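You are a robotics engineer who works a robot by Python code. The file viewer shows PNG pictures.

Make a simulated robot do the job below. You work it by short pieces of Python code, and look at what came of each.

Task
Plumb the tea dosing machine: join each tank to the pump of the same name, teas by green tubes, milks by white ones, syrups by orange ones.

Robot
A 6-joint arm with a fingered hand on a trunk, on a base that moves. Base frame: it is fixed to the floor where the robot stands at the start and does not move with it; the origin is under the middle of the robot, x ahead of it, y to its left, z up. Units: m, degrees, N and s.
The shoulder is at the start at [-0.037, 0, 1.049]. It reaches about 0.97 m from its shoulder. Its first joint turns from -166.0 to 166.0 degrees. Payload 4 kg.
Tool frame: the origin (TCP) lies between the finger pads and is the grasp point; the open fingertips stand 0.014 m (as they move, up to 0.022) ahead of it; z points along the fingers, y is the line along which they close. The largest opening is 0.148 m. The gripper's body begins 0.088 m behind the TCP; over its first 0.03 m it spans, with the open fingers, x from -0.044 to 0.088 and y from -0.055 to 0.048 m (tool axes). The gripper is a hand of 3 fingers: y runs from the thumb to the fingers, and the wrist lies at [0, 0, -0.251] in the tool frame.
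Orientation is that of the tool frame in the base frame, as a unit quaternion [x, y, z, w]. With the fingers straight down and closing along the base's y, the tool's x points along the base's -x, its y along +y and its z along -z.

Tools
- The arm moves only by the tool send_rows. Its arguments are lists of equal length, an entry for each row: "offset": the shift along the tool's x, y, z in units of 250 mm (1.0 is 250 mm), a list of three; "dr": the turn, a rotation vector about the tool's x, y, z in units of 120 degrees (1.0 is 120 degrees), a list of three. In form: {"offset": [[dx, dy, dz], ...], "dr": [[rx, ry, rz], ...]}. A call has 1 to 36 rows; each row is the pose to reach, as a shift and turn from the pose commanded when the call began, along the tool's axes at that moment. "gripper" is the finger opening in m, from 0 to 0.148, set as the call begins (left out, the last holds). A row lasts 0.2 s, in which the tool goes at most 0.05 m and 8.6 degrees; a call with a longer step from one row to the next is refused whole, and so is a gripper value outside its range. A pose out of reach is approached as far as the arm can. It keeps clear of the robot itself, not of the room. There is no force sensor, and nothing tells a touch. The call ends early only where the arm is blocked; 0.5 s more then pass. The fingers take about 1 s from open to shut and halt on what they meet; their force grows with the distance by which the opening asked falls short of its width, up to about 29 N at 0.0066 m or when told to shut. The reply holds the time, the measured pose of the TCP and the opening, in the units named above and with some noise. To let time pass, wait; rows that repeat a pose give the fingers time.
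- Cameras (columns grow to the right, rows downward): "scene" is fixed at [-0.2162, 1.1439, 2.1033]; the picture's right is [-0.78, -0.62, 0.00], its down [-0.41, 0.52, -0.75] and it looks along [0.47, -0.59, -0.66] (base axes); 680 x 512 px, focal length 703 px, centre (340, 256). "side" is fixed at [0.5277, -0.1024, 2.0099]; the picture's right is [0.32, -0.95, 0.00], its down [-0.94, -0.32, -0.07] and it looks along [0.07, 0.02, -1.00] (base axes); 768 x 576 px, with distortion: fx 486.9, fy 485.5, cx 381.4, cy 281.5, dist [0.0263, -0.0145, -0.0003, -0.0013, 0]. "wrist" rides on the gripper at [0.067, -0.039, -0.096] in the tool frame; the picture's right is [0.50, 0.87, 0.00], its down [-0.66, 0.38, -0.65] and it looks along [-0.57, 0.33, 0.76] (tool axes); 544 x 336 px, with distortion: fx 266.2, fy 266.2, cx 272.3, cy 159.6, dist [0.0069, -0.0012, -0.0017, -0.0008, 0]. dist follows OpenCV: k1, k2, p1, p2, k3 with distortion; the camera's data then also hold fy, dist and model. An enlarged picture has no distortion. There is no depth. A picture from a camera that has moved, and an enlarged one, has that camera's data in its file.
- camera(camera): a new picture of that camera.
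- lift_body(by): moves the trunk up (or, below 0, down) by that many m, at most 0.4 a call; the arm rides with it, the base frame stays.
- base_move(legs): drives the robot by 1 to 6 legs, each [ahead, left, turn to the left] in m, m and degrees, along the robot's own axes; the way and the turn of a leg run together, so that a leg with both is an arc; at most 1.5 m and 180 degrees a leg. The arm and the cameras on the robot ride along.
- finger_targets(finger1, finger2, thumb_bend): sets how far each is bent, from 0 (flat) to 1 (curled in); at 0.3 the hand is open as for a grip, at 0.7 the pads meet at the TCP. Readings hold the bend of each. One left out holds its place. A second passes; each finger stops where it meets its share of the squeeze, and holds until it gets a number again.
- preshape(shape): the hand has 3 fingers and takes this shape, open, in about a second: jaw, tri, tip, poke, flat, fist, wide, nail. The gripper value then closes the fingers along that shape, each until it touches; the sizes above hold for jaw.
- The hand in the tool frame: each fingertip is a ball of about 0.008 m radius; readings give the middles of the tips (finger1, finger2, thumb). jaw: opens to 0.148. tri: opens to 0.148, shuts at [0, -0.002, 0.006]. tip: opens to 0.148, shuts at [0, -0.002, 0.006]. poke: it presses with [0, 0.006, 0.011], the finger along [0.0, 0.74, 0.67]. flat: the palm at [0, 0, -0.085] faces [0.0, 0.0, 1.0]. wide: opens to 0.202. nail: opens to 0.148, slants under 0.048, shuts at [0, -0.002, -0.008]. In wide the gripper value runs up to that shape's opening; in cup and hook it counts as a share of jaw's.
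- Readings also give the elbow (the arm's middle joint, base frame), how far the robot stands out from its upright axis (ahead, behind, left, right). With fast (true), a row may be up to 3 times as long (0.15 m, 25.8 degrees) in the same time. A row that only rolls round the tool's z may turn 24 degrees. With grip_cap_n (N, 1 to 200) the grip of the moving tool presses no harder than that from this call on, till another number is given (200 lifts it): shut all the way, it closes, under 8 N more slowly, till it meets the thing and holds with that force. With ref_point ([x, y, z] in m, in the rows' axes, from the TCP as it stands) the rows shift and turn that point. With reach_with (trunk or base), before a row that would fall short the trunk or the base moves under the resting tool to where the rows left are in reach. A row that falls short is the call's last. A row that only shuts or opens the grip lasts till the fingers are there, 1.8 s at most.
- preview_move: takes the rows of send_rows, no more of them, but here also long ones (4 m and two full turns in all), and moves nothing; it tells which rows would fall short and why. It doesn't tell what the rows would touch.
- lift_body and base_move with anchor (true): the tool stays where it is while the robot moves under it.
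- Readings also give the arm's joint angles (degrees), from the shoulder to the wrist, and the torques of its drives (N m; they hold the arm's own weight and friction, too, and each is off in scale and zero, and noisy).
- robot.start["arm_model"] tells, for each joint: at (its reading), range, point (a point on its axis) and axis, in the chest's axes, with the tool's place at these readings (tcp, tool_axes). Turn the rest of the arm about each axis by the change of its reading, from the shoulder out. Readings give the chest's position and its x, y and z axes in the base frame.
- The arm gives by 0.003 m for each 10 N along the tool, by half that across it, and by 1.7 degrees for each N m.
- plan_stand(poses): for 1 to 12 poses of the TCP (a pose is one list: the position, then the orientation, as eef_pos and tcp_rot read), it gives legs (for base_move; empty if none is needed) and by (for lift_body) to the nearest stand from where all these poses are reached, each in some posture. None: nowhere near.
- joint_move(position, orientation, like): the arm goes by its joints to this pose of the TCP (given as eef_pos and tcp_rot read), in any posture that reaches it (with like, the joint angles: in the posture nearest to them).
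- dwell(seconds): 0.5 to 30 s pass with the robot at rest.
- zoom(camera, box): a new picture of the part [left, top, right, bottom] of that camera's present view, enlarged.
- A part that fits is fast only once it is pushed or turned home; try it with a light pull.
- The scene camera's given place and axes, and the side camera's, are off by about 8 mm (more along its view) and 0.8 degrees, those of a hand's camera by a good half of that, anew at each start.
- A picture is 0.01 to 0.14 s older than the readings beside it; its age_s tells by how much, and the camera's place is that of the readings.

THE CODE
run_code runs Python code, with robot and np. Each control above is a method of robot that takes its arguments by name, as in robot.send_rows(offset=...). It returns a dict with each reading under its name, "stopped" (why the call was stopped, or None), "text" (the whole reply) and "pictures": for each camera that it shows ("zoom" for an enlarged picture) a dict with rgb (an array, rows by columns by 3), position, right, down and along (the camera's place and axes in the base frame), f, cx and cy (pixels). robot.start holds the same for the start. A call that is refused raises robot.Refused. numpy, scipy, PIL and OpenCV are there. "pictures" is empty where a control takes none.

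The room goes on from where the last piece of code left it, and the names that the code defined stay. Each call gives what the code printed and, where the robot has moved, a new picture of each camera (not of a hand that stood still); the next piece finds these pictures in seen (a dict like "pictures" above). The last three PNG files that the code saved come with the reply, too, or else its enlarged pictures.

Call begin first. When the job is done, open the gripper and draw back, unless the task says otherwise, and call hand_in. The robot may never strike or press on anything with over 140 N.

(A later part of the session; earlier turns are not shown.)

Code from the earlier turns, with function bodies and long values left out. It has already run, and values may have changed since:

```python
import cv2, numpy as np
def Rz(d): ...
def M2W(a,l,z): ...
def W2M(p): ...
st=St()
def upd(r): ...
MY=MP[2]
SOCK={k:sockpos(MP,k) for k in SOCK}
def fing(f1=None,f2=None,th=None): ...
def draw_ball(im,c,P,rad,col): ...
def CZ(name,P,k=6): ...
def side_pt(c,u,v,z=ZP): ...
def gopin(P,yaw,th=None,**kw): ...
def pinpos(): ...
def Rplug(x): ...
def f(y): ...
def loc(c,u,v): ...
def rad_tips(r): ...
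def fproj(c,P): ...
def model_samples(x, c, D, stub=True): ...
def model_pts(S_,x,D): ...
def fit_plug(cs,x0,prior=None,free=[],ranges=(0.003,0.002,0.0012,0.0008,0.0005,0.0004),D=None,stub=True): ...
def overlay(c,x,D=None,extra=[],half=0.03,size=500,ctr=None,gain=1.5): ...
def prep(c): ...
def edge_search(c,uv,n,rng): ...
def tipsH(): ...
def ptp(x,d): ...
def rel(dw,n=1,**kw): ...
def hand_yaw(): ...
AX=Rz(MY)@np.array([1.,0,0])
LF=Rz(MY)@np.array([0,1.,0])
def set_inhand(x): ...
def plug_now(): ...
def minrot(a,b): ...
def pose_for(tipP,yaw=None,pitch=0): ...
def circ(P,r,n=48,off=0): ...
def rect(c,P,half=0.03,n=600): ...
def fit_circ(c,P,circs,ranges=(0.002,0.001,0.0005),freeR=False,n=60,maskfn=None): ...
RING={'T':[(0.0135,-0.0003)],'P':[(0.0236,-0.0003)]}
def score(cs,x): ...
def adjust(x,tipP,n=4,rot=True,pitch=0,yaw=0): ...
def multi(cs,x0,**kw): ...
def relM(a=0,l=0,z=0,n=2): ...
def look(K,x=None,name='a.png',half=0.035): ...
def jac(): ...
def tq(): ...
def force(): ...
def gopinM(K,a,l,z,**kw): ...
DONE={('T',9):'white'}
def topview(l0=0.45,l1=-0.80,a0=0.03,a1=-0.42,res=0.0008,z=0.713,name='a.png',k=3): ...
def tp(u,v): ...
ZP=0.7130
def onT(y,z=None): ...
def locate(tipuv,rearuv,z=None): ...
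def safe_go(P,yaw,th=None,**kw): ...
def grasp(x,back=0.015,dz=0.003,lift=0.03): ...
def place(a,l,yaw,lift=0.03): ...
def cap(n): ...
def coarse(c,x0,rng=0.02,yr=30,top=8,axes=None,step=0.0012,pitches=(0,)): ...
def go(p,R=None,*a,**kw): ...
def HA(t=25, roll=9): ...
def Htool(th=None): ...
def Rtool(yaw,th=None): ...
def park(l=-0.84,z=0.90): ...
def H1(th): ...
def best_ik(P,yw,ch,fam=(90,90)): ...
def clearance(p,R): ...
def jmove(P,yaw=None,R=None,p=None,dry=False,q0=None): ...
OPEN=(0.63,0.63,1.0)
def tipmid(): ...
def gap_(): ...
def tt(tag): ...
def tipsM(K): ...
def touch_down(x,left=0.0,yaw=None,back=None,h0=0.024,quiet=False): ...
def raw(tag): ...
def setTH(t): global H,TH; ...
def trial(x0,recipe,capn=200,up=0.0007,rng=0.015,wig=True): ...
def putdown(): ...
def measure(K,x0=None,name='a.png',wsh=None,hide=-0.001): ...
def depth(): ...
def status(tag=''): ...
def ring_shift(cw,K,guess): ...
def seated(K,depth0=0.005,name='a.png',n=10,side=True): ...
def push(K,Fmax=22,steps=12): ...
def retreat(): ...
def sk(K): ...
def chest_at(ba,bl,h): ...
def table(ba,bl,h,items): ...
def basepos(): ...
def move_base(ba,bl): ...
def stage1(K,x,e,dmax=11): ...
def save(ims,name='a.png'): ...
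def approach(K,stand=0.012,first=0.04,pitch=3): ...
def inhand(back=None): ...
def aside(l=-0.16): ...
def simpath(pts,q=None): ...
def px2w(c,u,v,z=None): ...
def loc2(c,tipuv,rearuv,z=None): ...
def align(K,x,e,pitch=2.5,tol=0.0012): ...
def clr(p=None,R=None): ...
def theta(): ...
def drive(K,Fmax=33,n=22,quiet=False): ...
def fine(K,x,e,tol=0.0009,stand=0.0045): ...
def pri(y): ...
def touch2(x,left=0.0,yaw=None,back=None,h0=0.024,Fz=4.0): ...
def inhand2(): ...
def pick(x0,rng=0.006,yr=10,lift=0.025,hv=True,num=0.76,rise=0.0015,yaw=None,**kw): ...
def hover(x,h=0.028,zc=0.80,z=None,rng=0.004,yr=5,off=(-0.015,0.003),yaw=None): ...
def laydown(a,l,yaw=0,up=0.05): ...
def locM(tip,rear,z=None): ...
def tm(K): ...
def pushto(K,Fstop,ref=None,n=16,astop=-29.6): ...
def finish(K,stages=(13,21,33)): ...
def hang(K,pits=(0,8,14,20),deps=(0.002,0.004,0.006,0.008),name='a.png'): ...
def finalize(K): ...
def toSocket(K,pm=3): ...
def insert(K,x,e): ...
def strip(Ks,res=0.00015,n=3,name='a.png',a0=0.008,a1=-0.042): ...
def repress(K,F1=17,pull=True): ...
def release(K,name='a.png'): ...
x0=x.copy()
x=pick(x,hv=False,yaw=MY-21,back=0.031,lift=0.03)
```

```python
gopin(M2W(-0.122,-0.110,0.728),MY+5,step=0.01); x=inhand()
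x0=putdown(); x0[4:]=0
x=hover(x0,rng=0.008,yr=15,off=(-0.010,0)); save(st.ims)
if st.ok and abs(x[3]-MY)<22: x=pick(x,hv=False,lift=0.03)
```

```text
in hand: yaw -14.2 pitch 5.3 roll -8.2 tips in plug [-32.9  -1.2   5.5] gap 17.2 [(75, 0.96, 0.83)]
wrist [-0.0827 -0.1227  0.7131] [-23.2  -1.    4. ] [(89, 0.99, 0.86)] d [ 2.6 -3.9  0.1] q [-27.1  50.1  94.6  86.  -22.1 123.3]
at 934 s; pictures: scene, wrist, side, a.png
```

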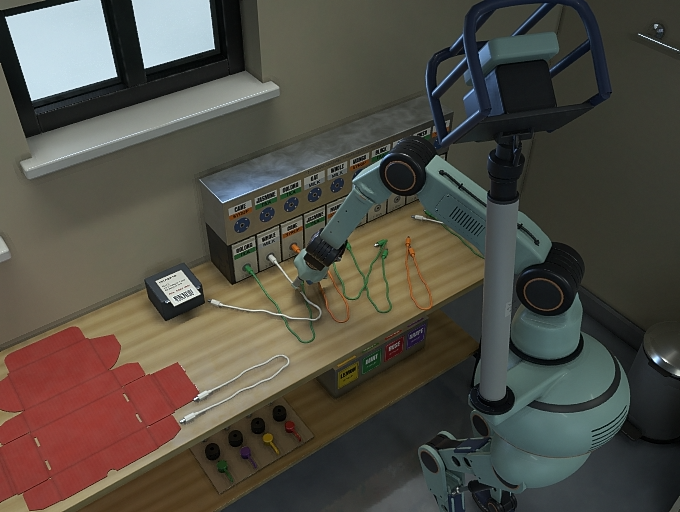

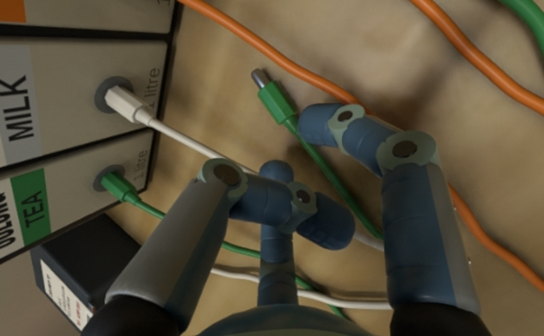

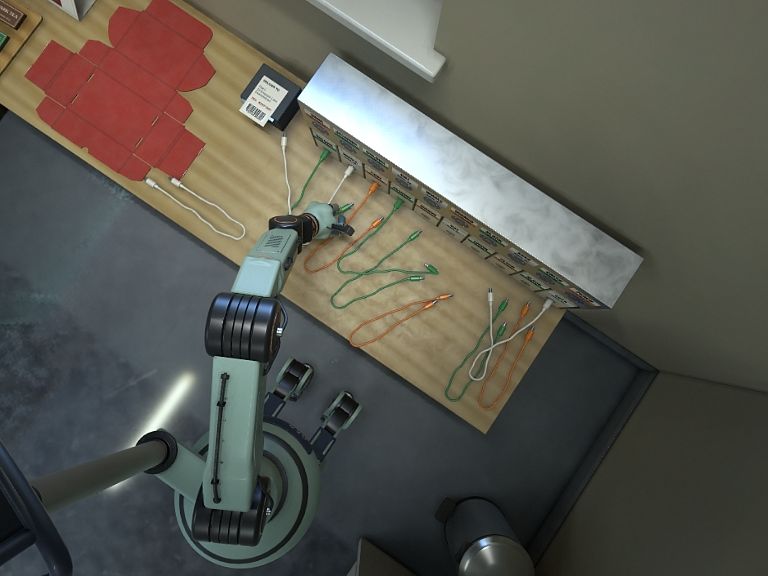

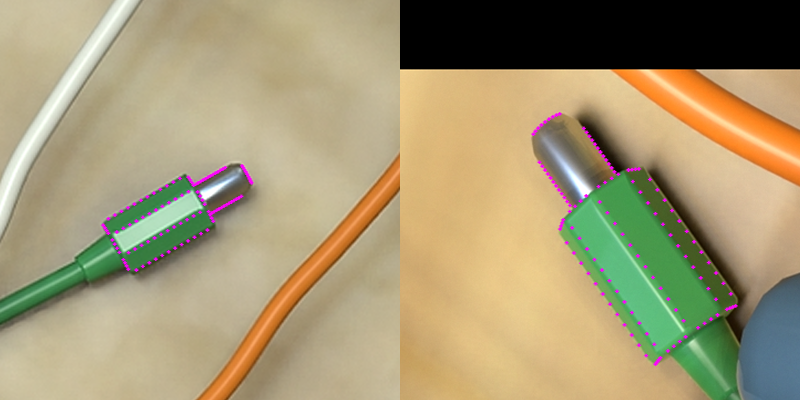

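```python
x=pick(x,lift=0.03,rng=0.004,yr=5)
```

```text
wrist [-0.0844 -0.1234  0.7133] [-23.3  -1.1   4. ] [(71, 0.99, 0.83)] d [-1.2 -1.2  0.2] q [-29.9  52.9  87.1 106.4 -31.2 116.9]
  down 5 [-1.8 -1.  -0. ] [  2.8 -11.1   0.3   2.3  13.9   1.1] [ 1.1  0.5 -6. ] from [ -0.3 -13.4   0.8   1.1  12.7   0.9]
shut [  6.6 -11.2   5.7   5.4   5.6   8.3] gap 17.0 [0.7, 0.73, 1.0]
lifted [  6.6 -11.2   5.7   5.4   5.6   8.3] gap 17.0 [0.7, 0.73, 1.0]
in hand: yaw -2.7 pitch 5.5 roll -7.8 tips in plug [-30.5  -2.3   0.2] gap 17.0 [(73, 1.0, 0.86)]
at 948 s; pictures: scene, wrist, side, a.png
```

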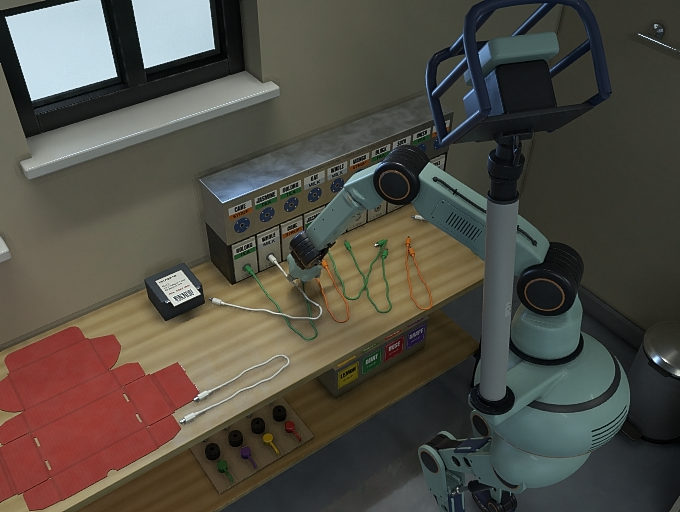

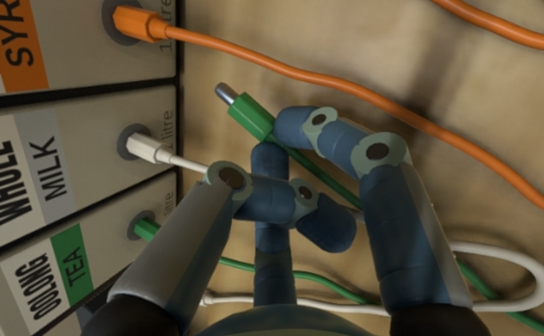

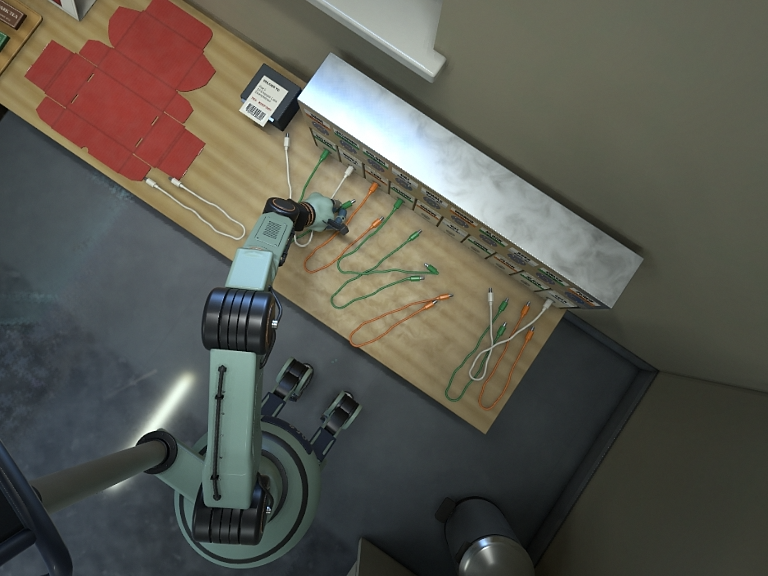

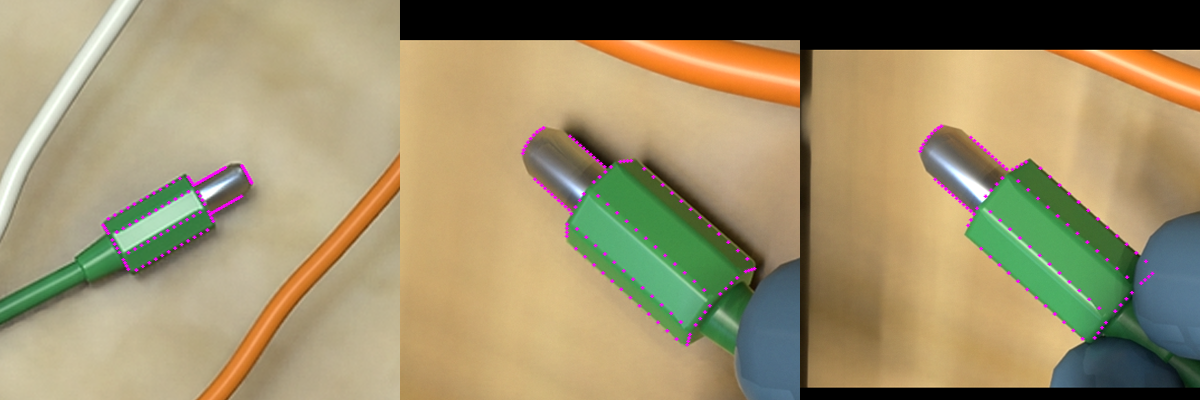

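```python
K=('P',2); print(RING)
gopin(M2W(-0.125,-0.13,0.81),MY-12,step=0.012); gopin(M2W(-0.105,-0.156,0.90),MY,step=0.012); upd(robot.dwell(seconds=0.5)); tt('up')
x=inhand()
if st.ok:
    hp=x[4]; x,e=approach(K,pitch=float(np.clip(hp,-3,3)))
```

```text
{'T': [(0.0135, -0.0003)], 'P': [(0.0236, -0.0003)]}
up [  6.6 -11.2   5.7   5.2   4.7   9.2] gap 16.3 [0.7, 0.73, 1.0]
in hand: yaw -3.5 pitch 14.5 roll -6.6 tips in plug [-32.3  -1.1   3.1] gap 16.3 [(76, 0.97, 0.83)]
[[-20.778  30.313  98.74  130.88  -17.483  62.819   0.   ]
 [-20.459  30.744  97.194 138.008 -18.646  55.228   0.   ]
 [-20.147  31.222  95.599 144.192 -20.082  48.594   0.   ]
 [-19.842  31.747  93.953 149.472 -21.74   42.876   0.   ]
 [-19.545  32.319  92.255 153.946 -23.576  37.977   0.   ]
 [-19.254  32.939  90.503 157.73  -25.554  33.778   0.   ]
 [-18.971  33.607  88.697 160.937 -27.646  30.17    0.   ]
 [-18.696  34.323  86.833 163.665 -29.832  27.051   0.   ]]
Traceback (most recent call last):
  File "code131", line 5, in <module>
    hp=x[4]; x,e=approach(K,pitch=float(np.clip(hp,-3,3)))
                 ~~~~~~~~^^^^^^^^^^^^^^^^^^^^^^^^^^^^^^^^^
  File "code75", line 5, in approach
    go(*pose_for(SOCK[K]-first*AX,pitch=pitch),step=0.015,astep=4)
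    ~~^^^^^^^^^^^^^^^^^^^^^^^^^^^^^^^^^^^^^^^^^^^^^^^^^^^^^^^^^^^^
  File "code49", line 12, in go
    if cp[:,6].max()>1e-3 or (cp[:,:6]<JRG[:,0]+2).any() or (cp[:,:6]>JRG[:,1]-2).any() or np.abs(cp[:,4]).min()<7: print(cp.round(3)); raise RuntimeError('bad path')
                                                                                                                                        ^^^^^^^^^^^^^^^^^^^^^^^^^^^^^^
RuntimeError: bad path
at 953 s; pictures: scene, wrist, side, a.png
```

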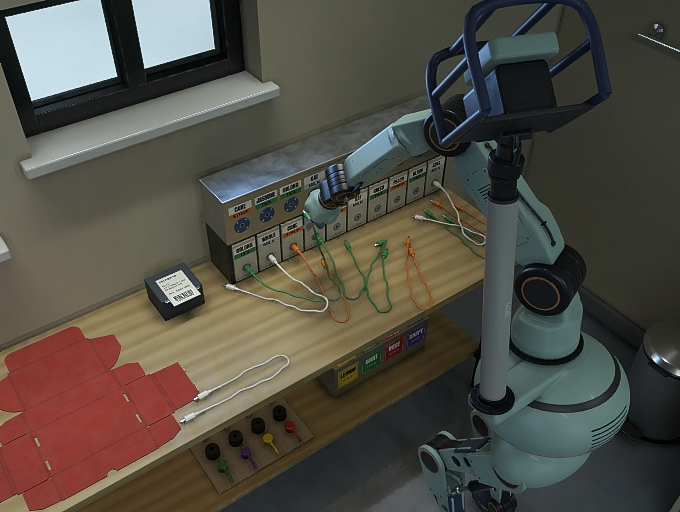

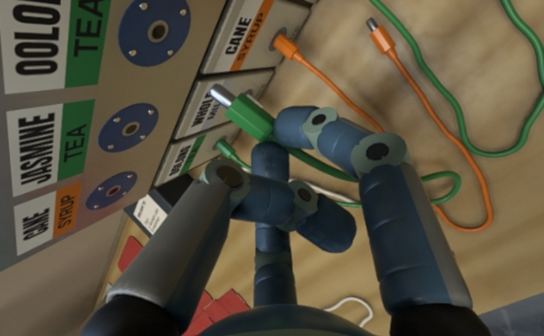

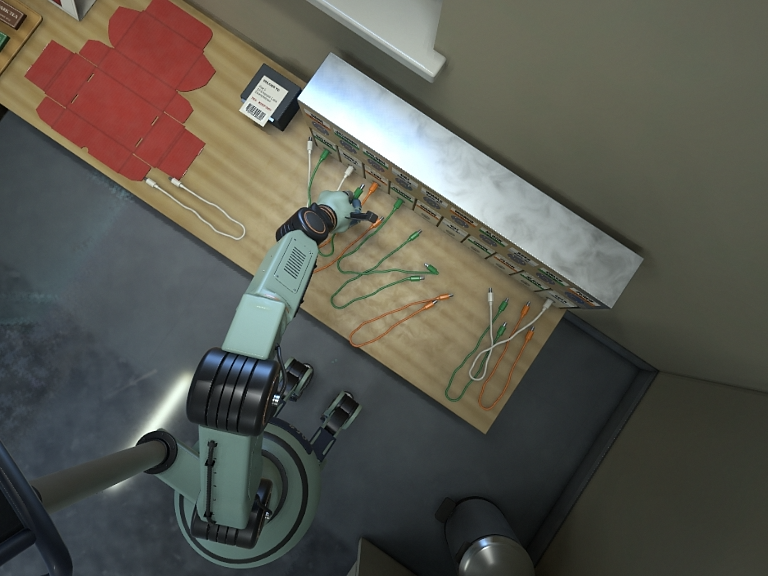

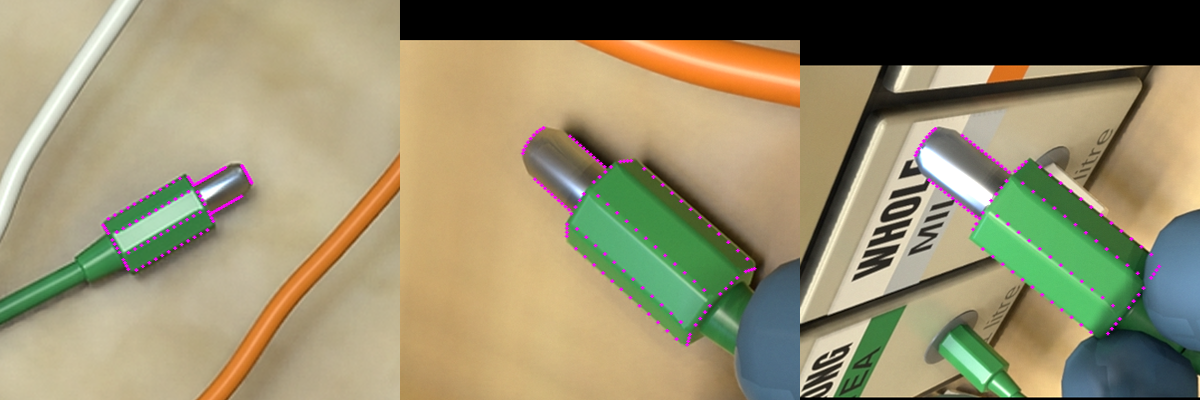

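```python
def toSocket(K,thmax=60.0,thmin=54):
    x0=plug_now(); hp=x0[4]-(57-theta())
    pt=hp-float(np.clip(hp-np.clip(hp,-2,2),thmin-57,thmax-57))
    x,e=approach(K,pitch=pt)
    if st.qm[0][2]<0.42: st.ok=False; print('POOR'); return x,e
    hp=x[4]-(57-theta()); pt=hp-float(np.clip(hp-np.clip(hp,-2,2),thmin-57,thmax-57))
    hy=x[3]-hand_yaw(); yt=hy-float(np.clip(hy-np.clip(hy,-1.5,1.5),-6,6))
    adjust(x,SOCK[K]-0.0055*AX,rot=(abs(x[3]-MY-yt)>1.5 or abs(x[4]-pt)>1.5),pitch=pt,yaw=yt); x,e=measure(K)
    x,e=fine(K,x,e,stand=0.005); print(st.q,theta(),round(hand_yaw()-MY,1),st.ok); return x,e
x,e=toSocket(K)
```

```text
at socket [  6.6 -11.2   5.7   5.2   4.7   9.2] gap 16.3 [0.7, 0.73, 1.0]
[-19.1  35.8  88.6 147.3 -20.5  42.5]
tip-socket mm [-13.13   0.29   0.04] yaw -0.0 pitch 11.9 roll -7.6 [(75, 0.92, 0.82), (52, 0.56, 0.57)] hole True 0.76 wsh [ 1.1 -1.5 -0.2] wrist only [-13.6  -0.4   1.1] [ 0.3 11.3] 0.84
tip-socket mm [-5.49 -0.26 -0.48] yaw 1.3 pitch 9.5 roll -8.3 [(69, 0.91, 0.82), (47, 0.66, 0.59)] hole True 0.74 wsh [ 0.3 -0.2  0. ] wrist only [-5.3  0.  -0.9] [1.4 9.4] 0.84
[-18.8  36.8  86.7 149.  -21.1  40.4] 59.9 3.4 True
at 957 s; pictures: scene, wrist, side, a.png
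```

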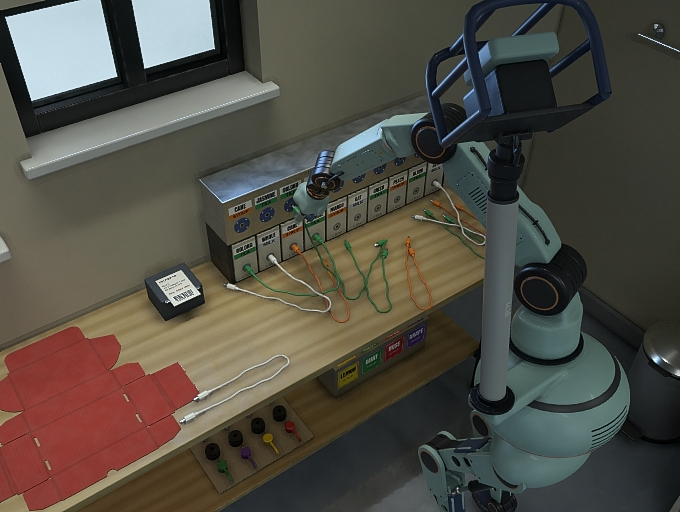

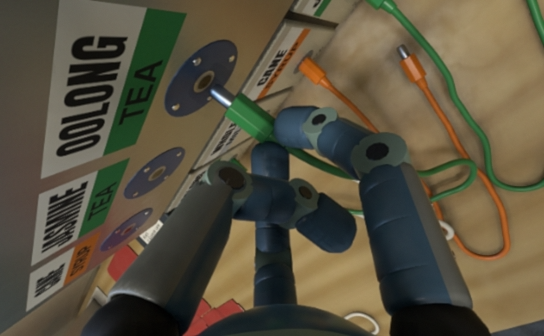

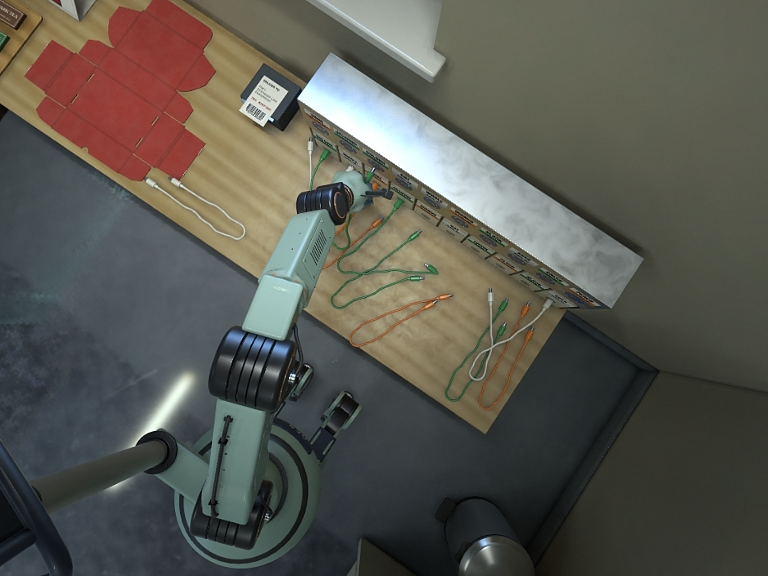

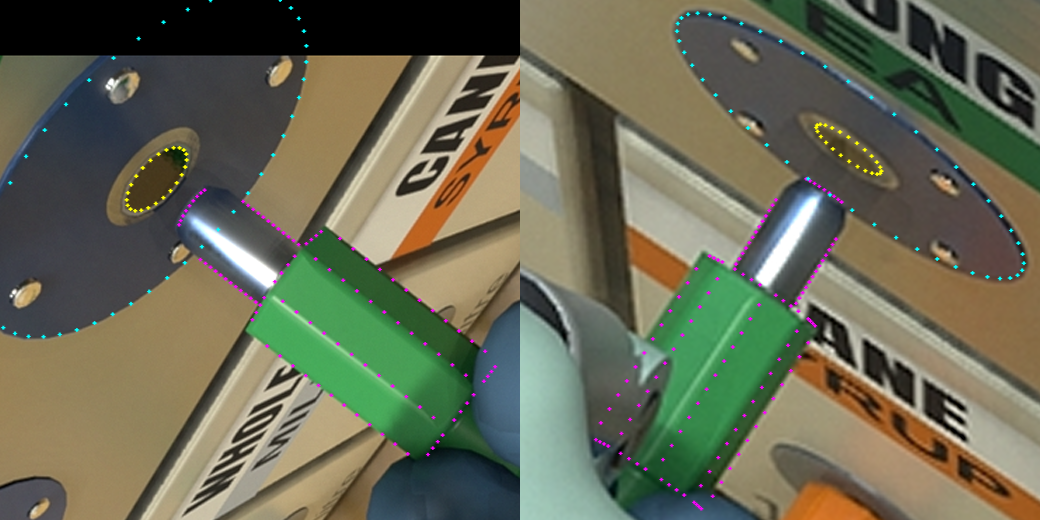

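```python
def insert(K,x,e):
    xx=x.copy(); xx[:3]-=st.wsh; set_inhand(xx); st.t0=tq()
    o=Rplug([0,0,0,x[3],x[4],0]).T@(tipmid()-xx[:3])*1000; print('tips in plug',o.round(1))
    a0=tm(K)[0]-e[0]*1000   # tips' place when the plug's tip is at the face
    relM(max(0,-e[0]*1000-2.0),-e[1]*800,-e[2]*800+0.04*x[4])
    pushto(K,3.0,astop=a0+2.3); pit=x[4]
    for i in range(4):
        x,C=hang(K,pits=(pit-5,pit+3),deps=(0.001,0.003,0.005,0.007)); g=(SOCK[K]-x[:3])@AX*1000; pit=x[4]
        if st.qh<0.6 or g>11.6: print('UNSURE/NOT IN'); st.ok=False; return x,g
        if np.hypot(C[1],C[2])<2.6: break
        c=np.clip(-0.85*C,-4.5,4.5); relM(1.2 if force()[0]<3 else 0.3,c[1],c[2],n=3); pit-=np.degrees(c[2]/40); print(force())
    return finish(K,stages=(7.5,13,20,27,33))
x,g=insert(K,x,e); print(g,st.ok)
```

```text
tips in plug [-31.9  -0.3   1.9]
a-43.8 l-1.2 z-6.8 g16.3 F[ 0.9 -0.  -0.3] | a-41.8 l-0.3 z-6.4 g16.4 F[ 0.6 -0.2  1.1] there
hang gap 10.7 [ 1.2 10.7 -8.5] [(39, 0.95)] cone [-40.2  -1.4  -7.6] tips [-40.7  -1.4  -6.5] ring 0.73
[ 2.  -0.2  2.5]
hang gap 9.3 [-1.4  8.3 15.8] [(40, 1.0)] cone [-39.    0.4  -6. ] tips [-41.2  -1.9  -3.4] ring 0.58
[ 2.8 -0.4  1.5]
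hang gap 8.4 [-1.4  3.8 16.8] [(42, 0.98)] cone [-38.3   0.7  -3. ] tips [-38.6   0.1  -0.2] ring 0.8
[ 2.7 -0.8  1.6]
hang gap 6.8 [-1.4  0.9  2. ] [(44, 0.93)] cone [-36.8   0.7  -0.5] tips [-38.8  -0.1   3.6] ring 0.62
hang gap 7.0 [-1.4  0.9  2.5] [(44, 0.93)] cone [-36.9   1.1  -0.4] tips [-39.    0.2   3.8] ring 0.63
a-37.5 l-0.5 z3.1 g16.2 F[ 4.6 -1.5  1.5] | a-36.3 l-2.5 z2.5 g16.7 F[ 6.5 -1.3  1.4] | a-34.5 l-1.9 z1.4 g15.4 F[ 8.4 -1.9  2.2] force
hang gap 4.7 [ 0.8 -0.7 -8. ] [(33, 1.0)] cone [-34.7  -0.7   0.5] tips [-34.9  -1.7   1.4] ring 0.77
a-34.1 l0.1 z3.2 g15.7 F[10.1 -1.8  2.3] | a-32.6 l-0.6 z1.9 g15.7 F[ 9.9 -2.1  0.7] | a-31.1 l-1.4 z3.2 g15.7 F[10.6 -2.2  2. ] | a-30.0 l-2.6 z2.0 g17.3 F[15.7 -1.9 -2.2] force
hang gap 2.8 [ 5.8 -7.  -9.5] [(32, 0.88)] cone [-32.4  -4.    3.8] tips [-30.2  -2.4   2.1] ring 0.58
a-30.3 l-0.2 z0.8 g17.7 F[18.5  1.8 -4.1] | a-30.1 l0.2 z0.2 g16.0 F[22.   1.2 -5.2] force
hang gap 1.3 [-2.   7.2 16.6] [(34, 0.91)] cone [-31.1   0.6  -4.3] tips [-29.2  -0.8  -0.2] ring 0.62
a-26.7 l-2.2 z-0.9 g17.0 F[22.3 -0.1 -1.7] there
hang gap -0.2 [-1.   5.5 17.3] [(37, 1.0)] cone [-29.7   0.1  -3.4] tips [-28.6  -1.4  -0.9] ring 0.68
-0.1765454594785963 True
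at 972 s; pictures: scene, wrist, side, a.png
```

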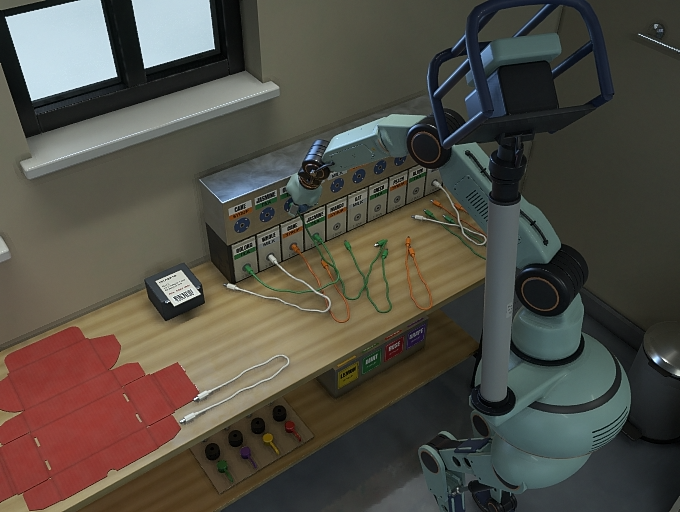

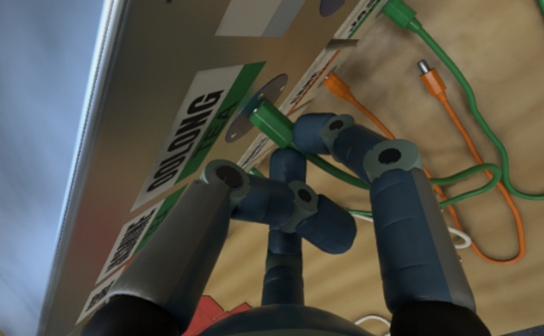

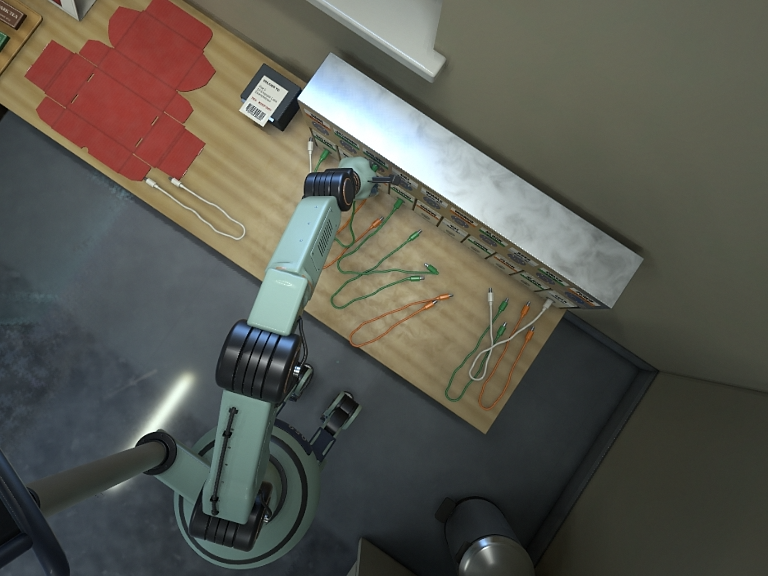

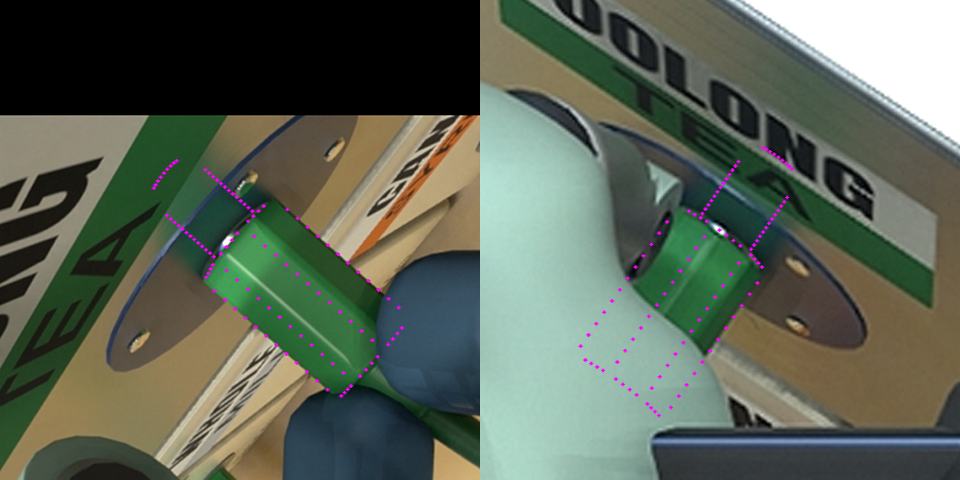

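```python
relM(0,0.5,1.5); relM(0,0.3,1.3); status(); print(st.q,clr())
x,C=hang(K,pits=(-3,3),deps=(0.011,0.013)); im=st.ims
```

```text
tips [-29.3 -10.3  -1.3 -31.3   6.6   2.5] gap 17.4 F [22.2  0.7  0.1]
[-18.1  40.   77.1 157.3 -27.6  31.3] [11.4 22.4 13.  19.2 48.7 53.2]
hang gap 0.4 [ 0.1  2.5 22.3] [(34, 0.97)] cone [-30.3  -0.7  -1. ] tips [-28.4  -2.2   1. ] ring 0.82
at 973 s; pictures: scene, wrist, side, a.png
```

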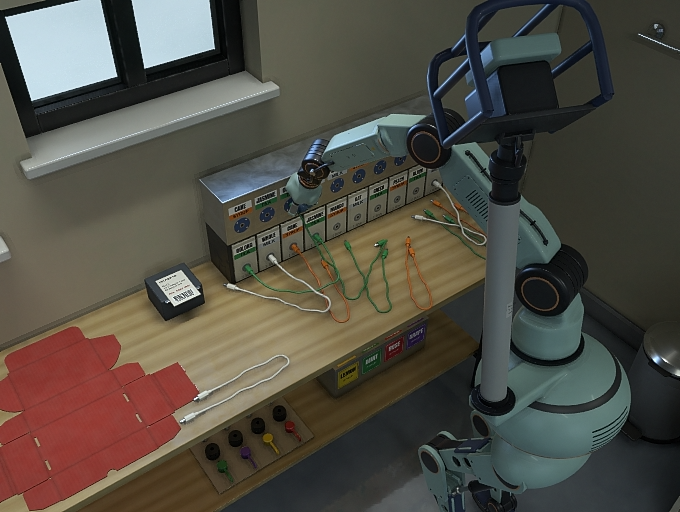

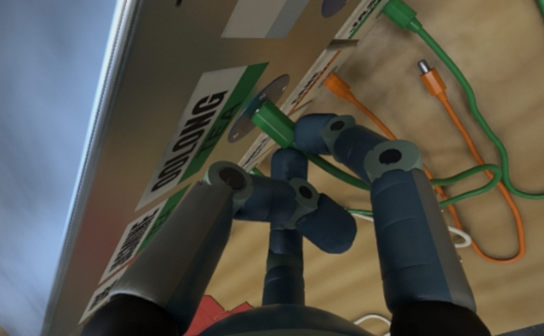

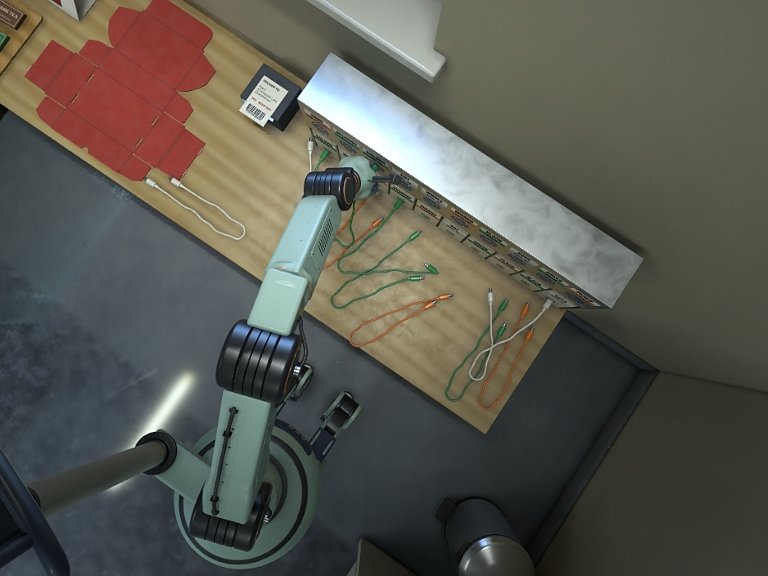

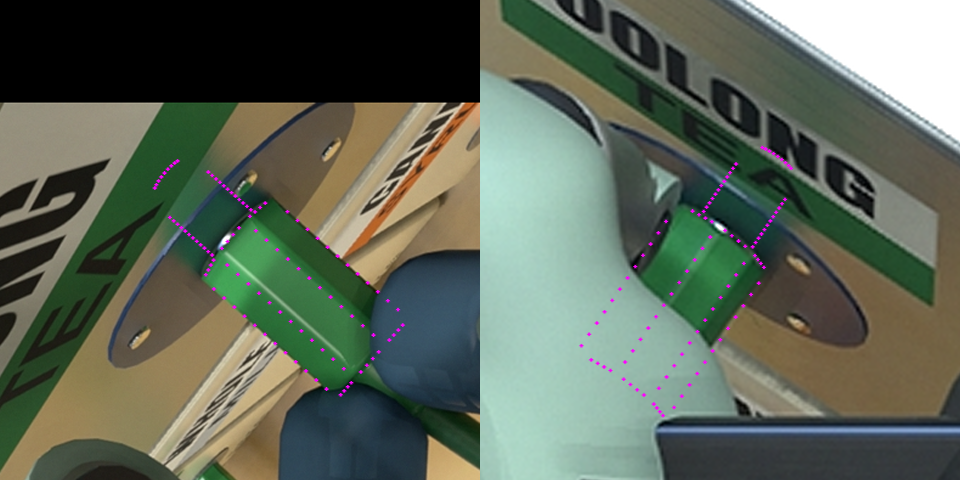

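```python
ims=[]
for d in [(0,0.5,2.0),(0,2,0.5),(1.5,-2,-0.5)]:
    relM(*d); upd(robot.dwell(seconds=0.5)); status(); x,C=hang(K,pits=(-3,3),deps=(0.011,0.013),name='a.png'); ims.append(st.ims[0][120:380,120:400].repeat(2,0).repeat(2,1))
save(ims,'b.png')
```

```text
tips [-26.9  -8.7   1.1 -28.9   8.2   4.9] gap 17.4 F [20.8  1.9  1.2]
hang gap -0.5 [-2.   3.7 16.1] [(37, 1.0)] cone [-29.4   0.8  -2.2] tips [-29.   -0.5   2.6] ring 0.73
 tips [-27.5  -8.9  -0.7 -28.9   7.    2.2] gap 16.2 F [20.5  3.8  1.5]
hang gap 0.0 [ -0.4  -1.2 -10.6] [(36, 1.0)] cone [-30.    0.2   0.6] tips [-27.8  -0.    1.3] ring 0.83
 tips [-26.9  -8.8   0.5 -27.6   8.8   2.8] gap 17.8 F [22.9  1.3  0.4]
hang gap -0.3 [-1.9  2.5 15.9] [(36, 1.0)] cone [-29.7   0.9  -1.2] tips [-27.   -0.8   1.3] ring 0.72
at 977 s; pictures: scene, wrist, side, a.png, b.png
```

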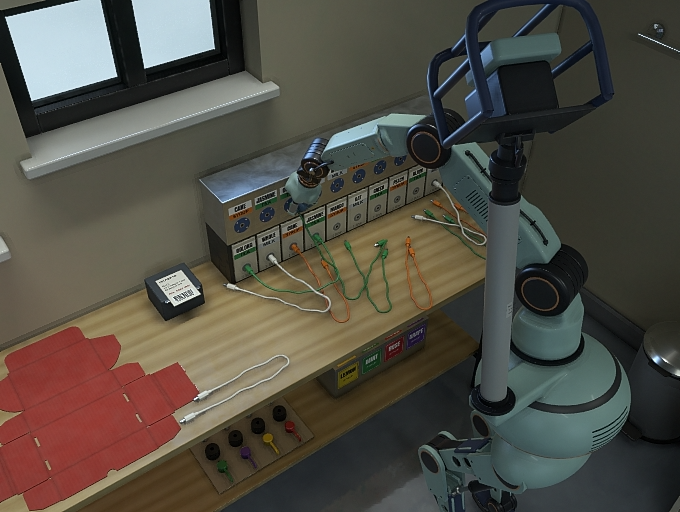

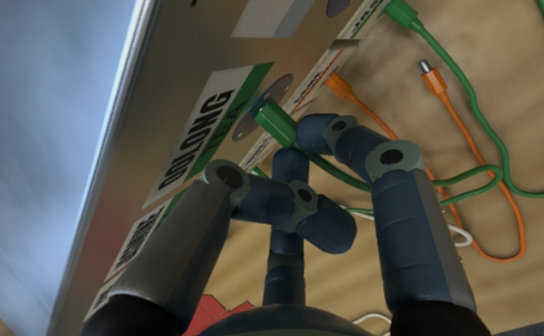

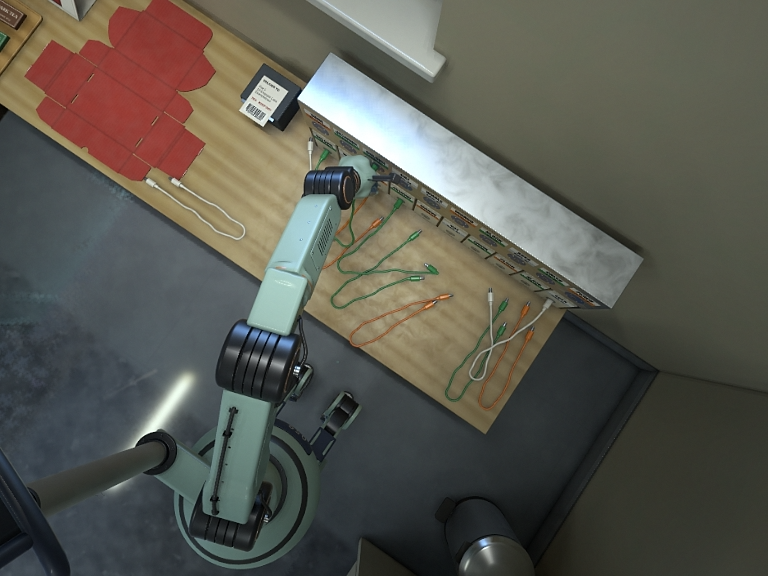

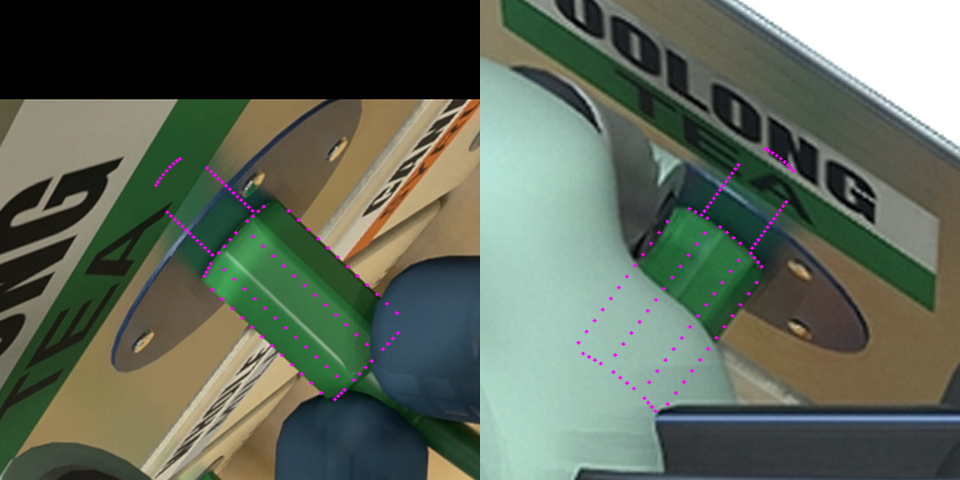

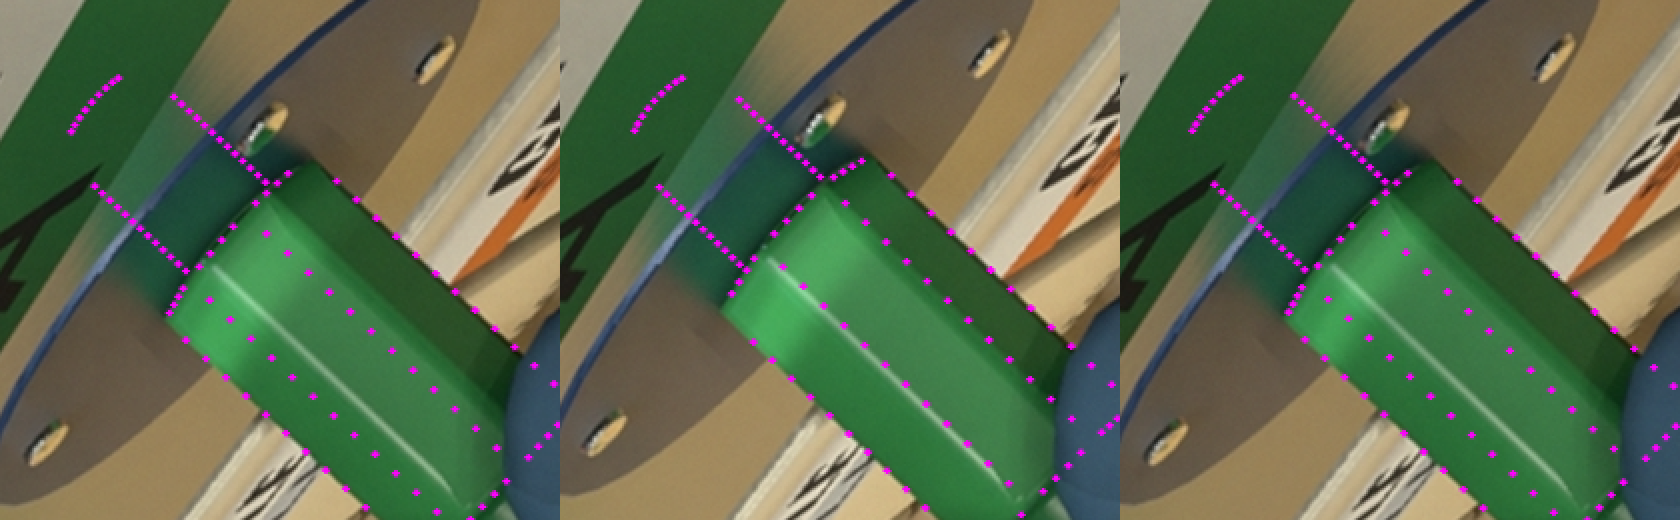

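```python
xs,gap=release(K,name=None); DONE[K]=round(gap*1000,1); im=st.ims; retreat()
gopin(M2W(-0.14,-0.17,0.98),MY-5); gopin(M2W(-0.22,-0.34,0.98),MY-40)
topview(0.25,-0.35,0.03,-0.40,res=0.0006,name='b.png')
c2=CZ('scene',M2W(-0.13,-0.09,0.78),3.5); save(strip([K],name='c.png')+[c2['rgb']],'c.png')
```

```text
pull tips [-30.5  -8.3   3.3 -32.7   7.5   5.6] gap 16.1 F [-3.2  1.3  1.4]
('P', 2) gap mm 0.3 yaw -1.7 pitch 1.9 roll 17.6 [(25, 0.96), (36, 0.61)] ring 0.5 [ 0.9 -1.2 -0.1]
at 989 s; pictures: scene, wrist, side, b.png, c.png
```

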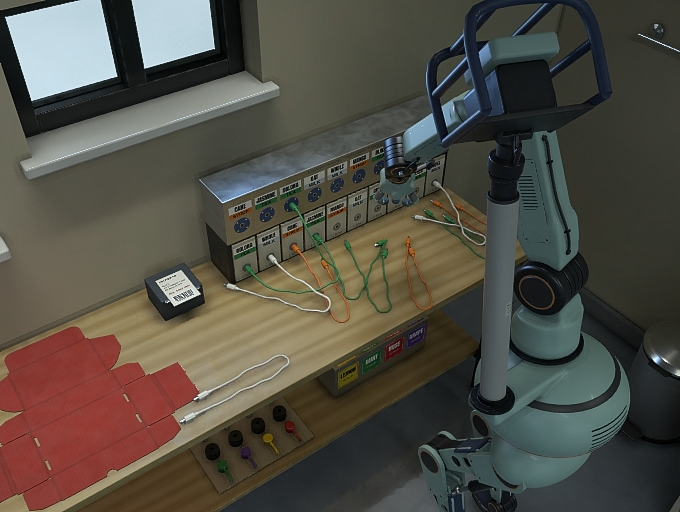

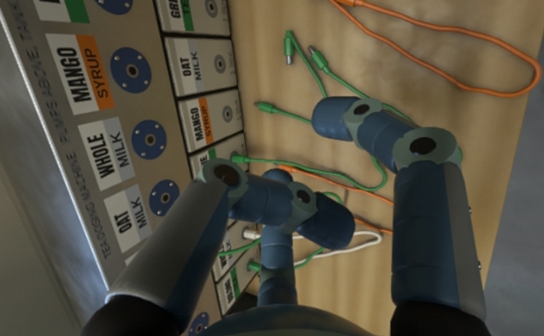

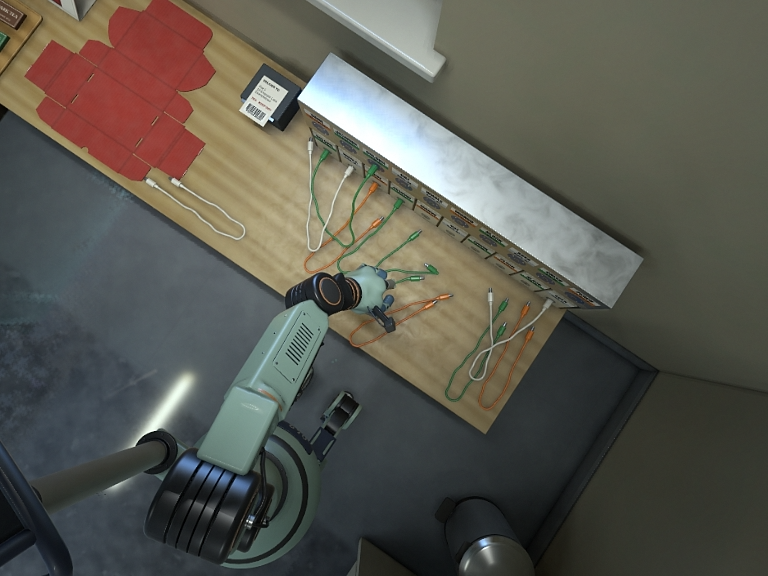

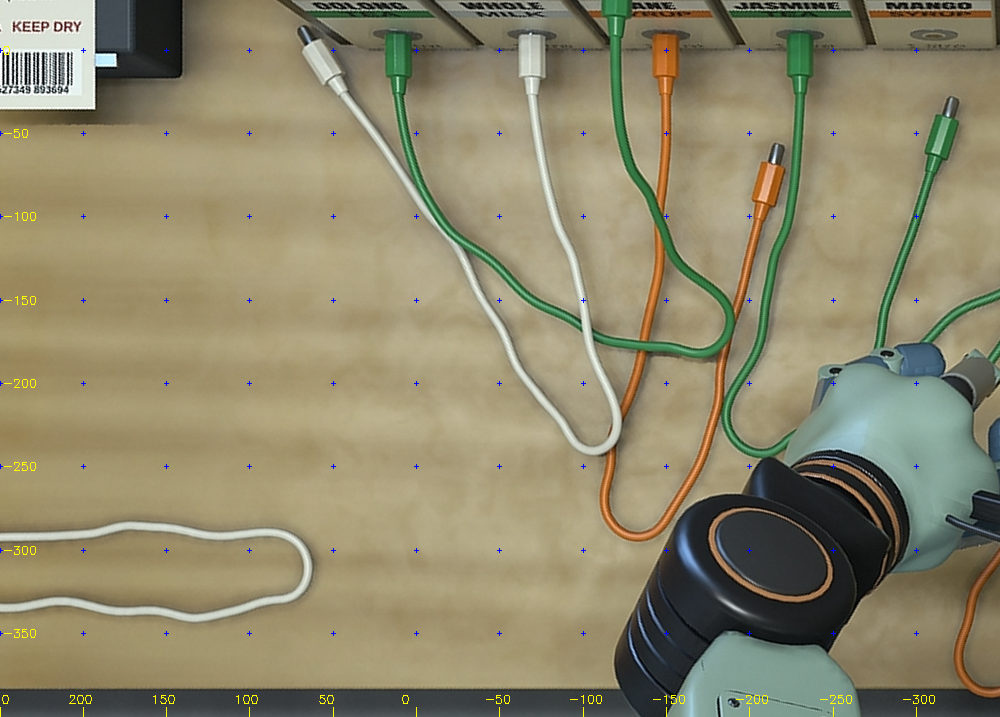

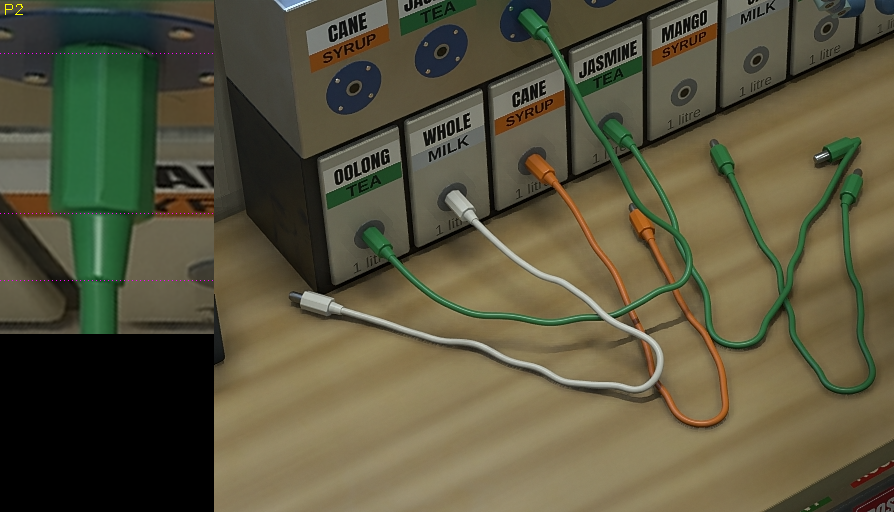

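```python
def pinch_tube(a,l,yaw,zc=0.80,num=0.76,look_=True,rise=0.0):
    G=M2W(a,l,ZP); x=np.r_[G+Rz(MY+yaw)@[0.03,0,0],MY+yaw,0,0]
    gopin(G+[0,0,max(zc,min(pinpos()[2],0.88))-ZP],MY+yaw); fing(*OPEN); gopin(G+[0,0,0.035],MY+yaw,step=0.015)
    touch2(x); 
    if rise: rel([0,0,rise],1)
    c=CZ('wrist',G,2.2); st.ims=[c['rgb']]
    if st.ok: fing(num,num); tt('shut'); rel([0,0,0.02],4); upd(robot.dwell(seconds=0.5)); tt('lifted'); st.ims.append(CZ('wrist',G+[0,0,0.02],2.2)['rgb'])
    save(st.ims)
# the free limb in 3D from two cameras
print(W2M(tp(512,352)),W2M(tp(530,385)))
gopin(M2W(-0.24,-0.10,0.92),MY)
pinch_tube(-0.192,-0.063,5)
```

```text
[-0.1812 -0.0572  0.713 ] [-0.201 -0.068  0.713]
  down 4 [ 0.  -0.5  0.5] [  0.4 -14.1   1.    2.3  13.4   0.8] [ 0.6 -0.6 -5.1] from [  0.5 -12.8   0.9   0.5  12.8  -0.2]
shut [ 4.5 -6.4  8.1  5.2  5.9  9. ] gap 12.4 [0.72, 0.73, 1.0]
lifted [ 4.5 -6.4  8.1  5.2  5.9  9. ] gap 12.4 [0.72, 0.73, 1.0]
at 1006 s; pictures: scene, wrist, side, a.png
```

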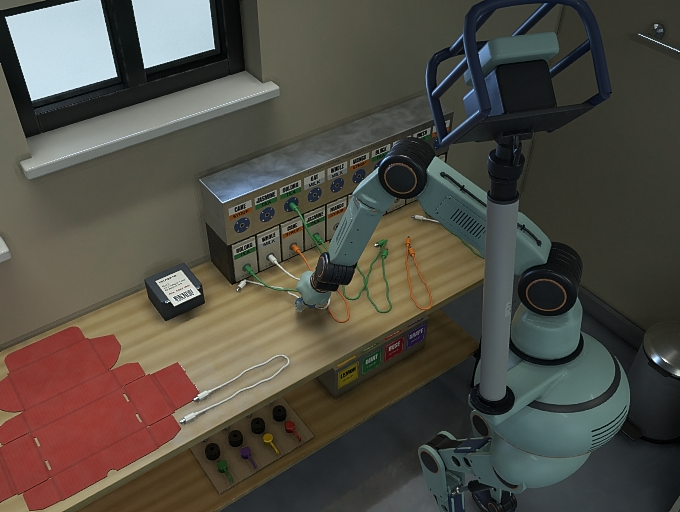

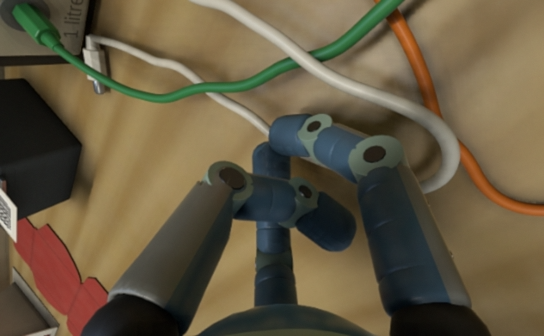

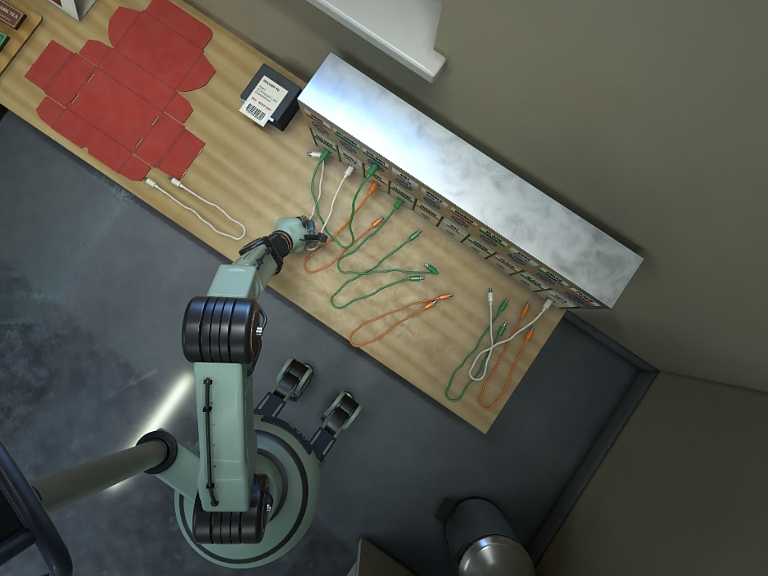

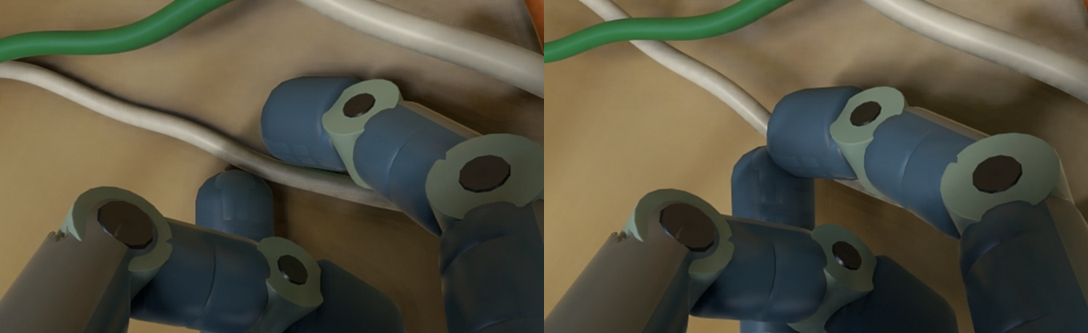

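```python
gopin(M2W(-0.235,-0.03,0.73),MY+12,step=0.008); gopin(M2W(-0.225,0.07,0.728),MY+5,step=0.008); gopin(M2W(-0.262,0.10,0.722),MY,step=0.008); upd(robot.dwell(seconds=0.5)); tt('dragged')
c2=CZ('scene',M2W(-0.16,0.03,0.73),3); save(c2['rgb'])
```

```text
dragged [ 5.5 -7.1  8.7  5.7  6.1  9.9] gap 13.3 [0.72, 0.73, 1.0]
at 1013 s; pictures: scene, wrist, side, a.png
```

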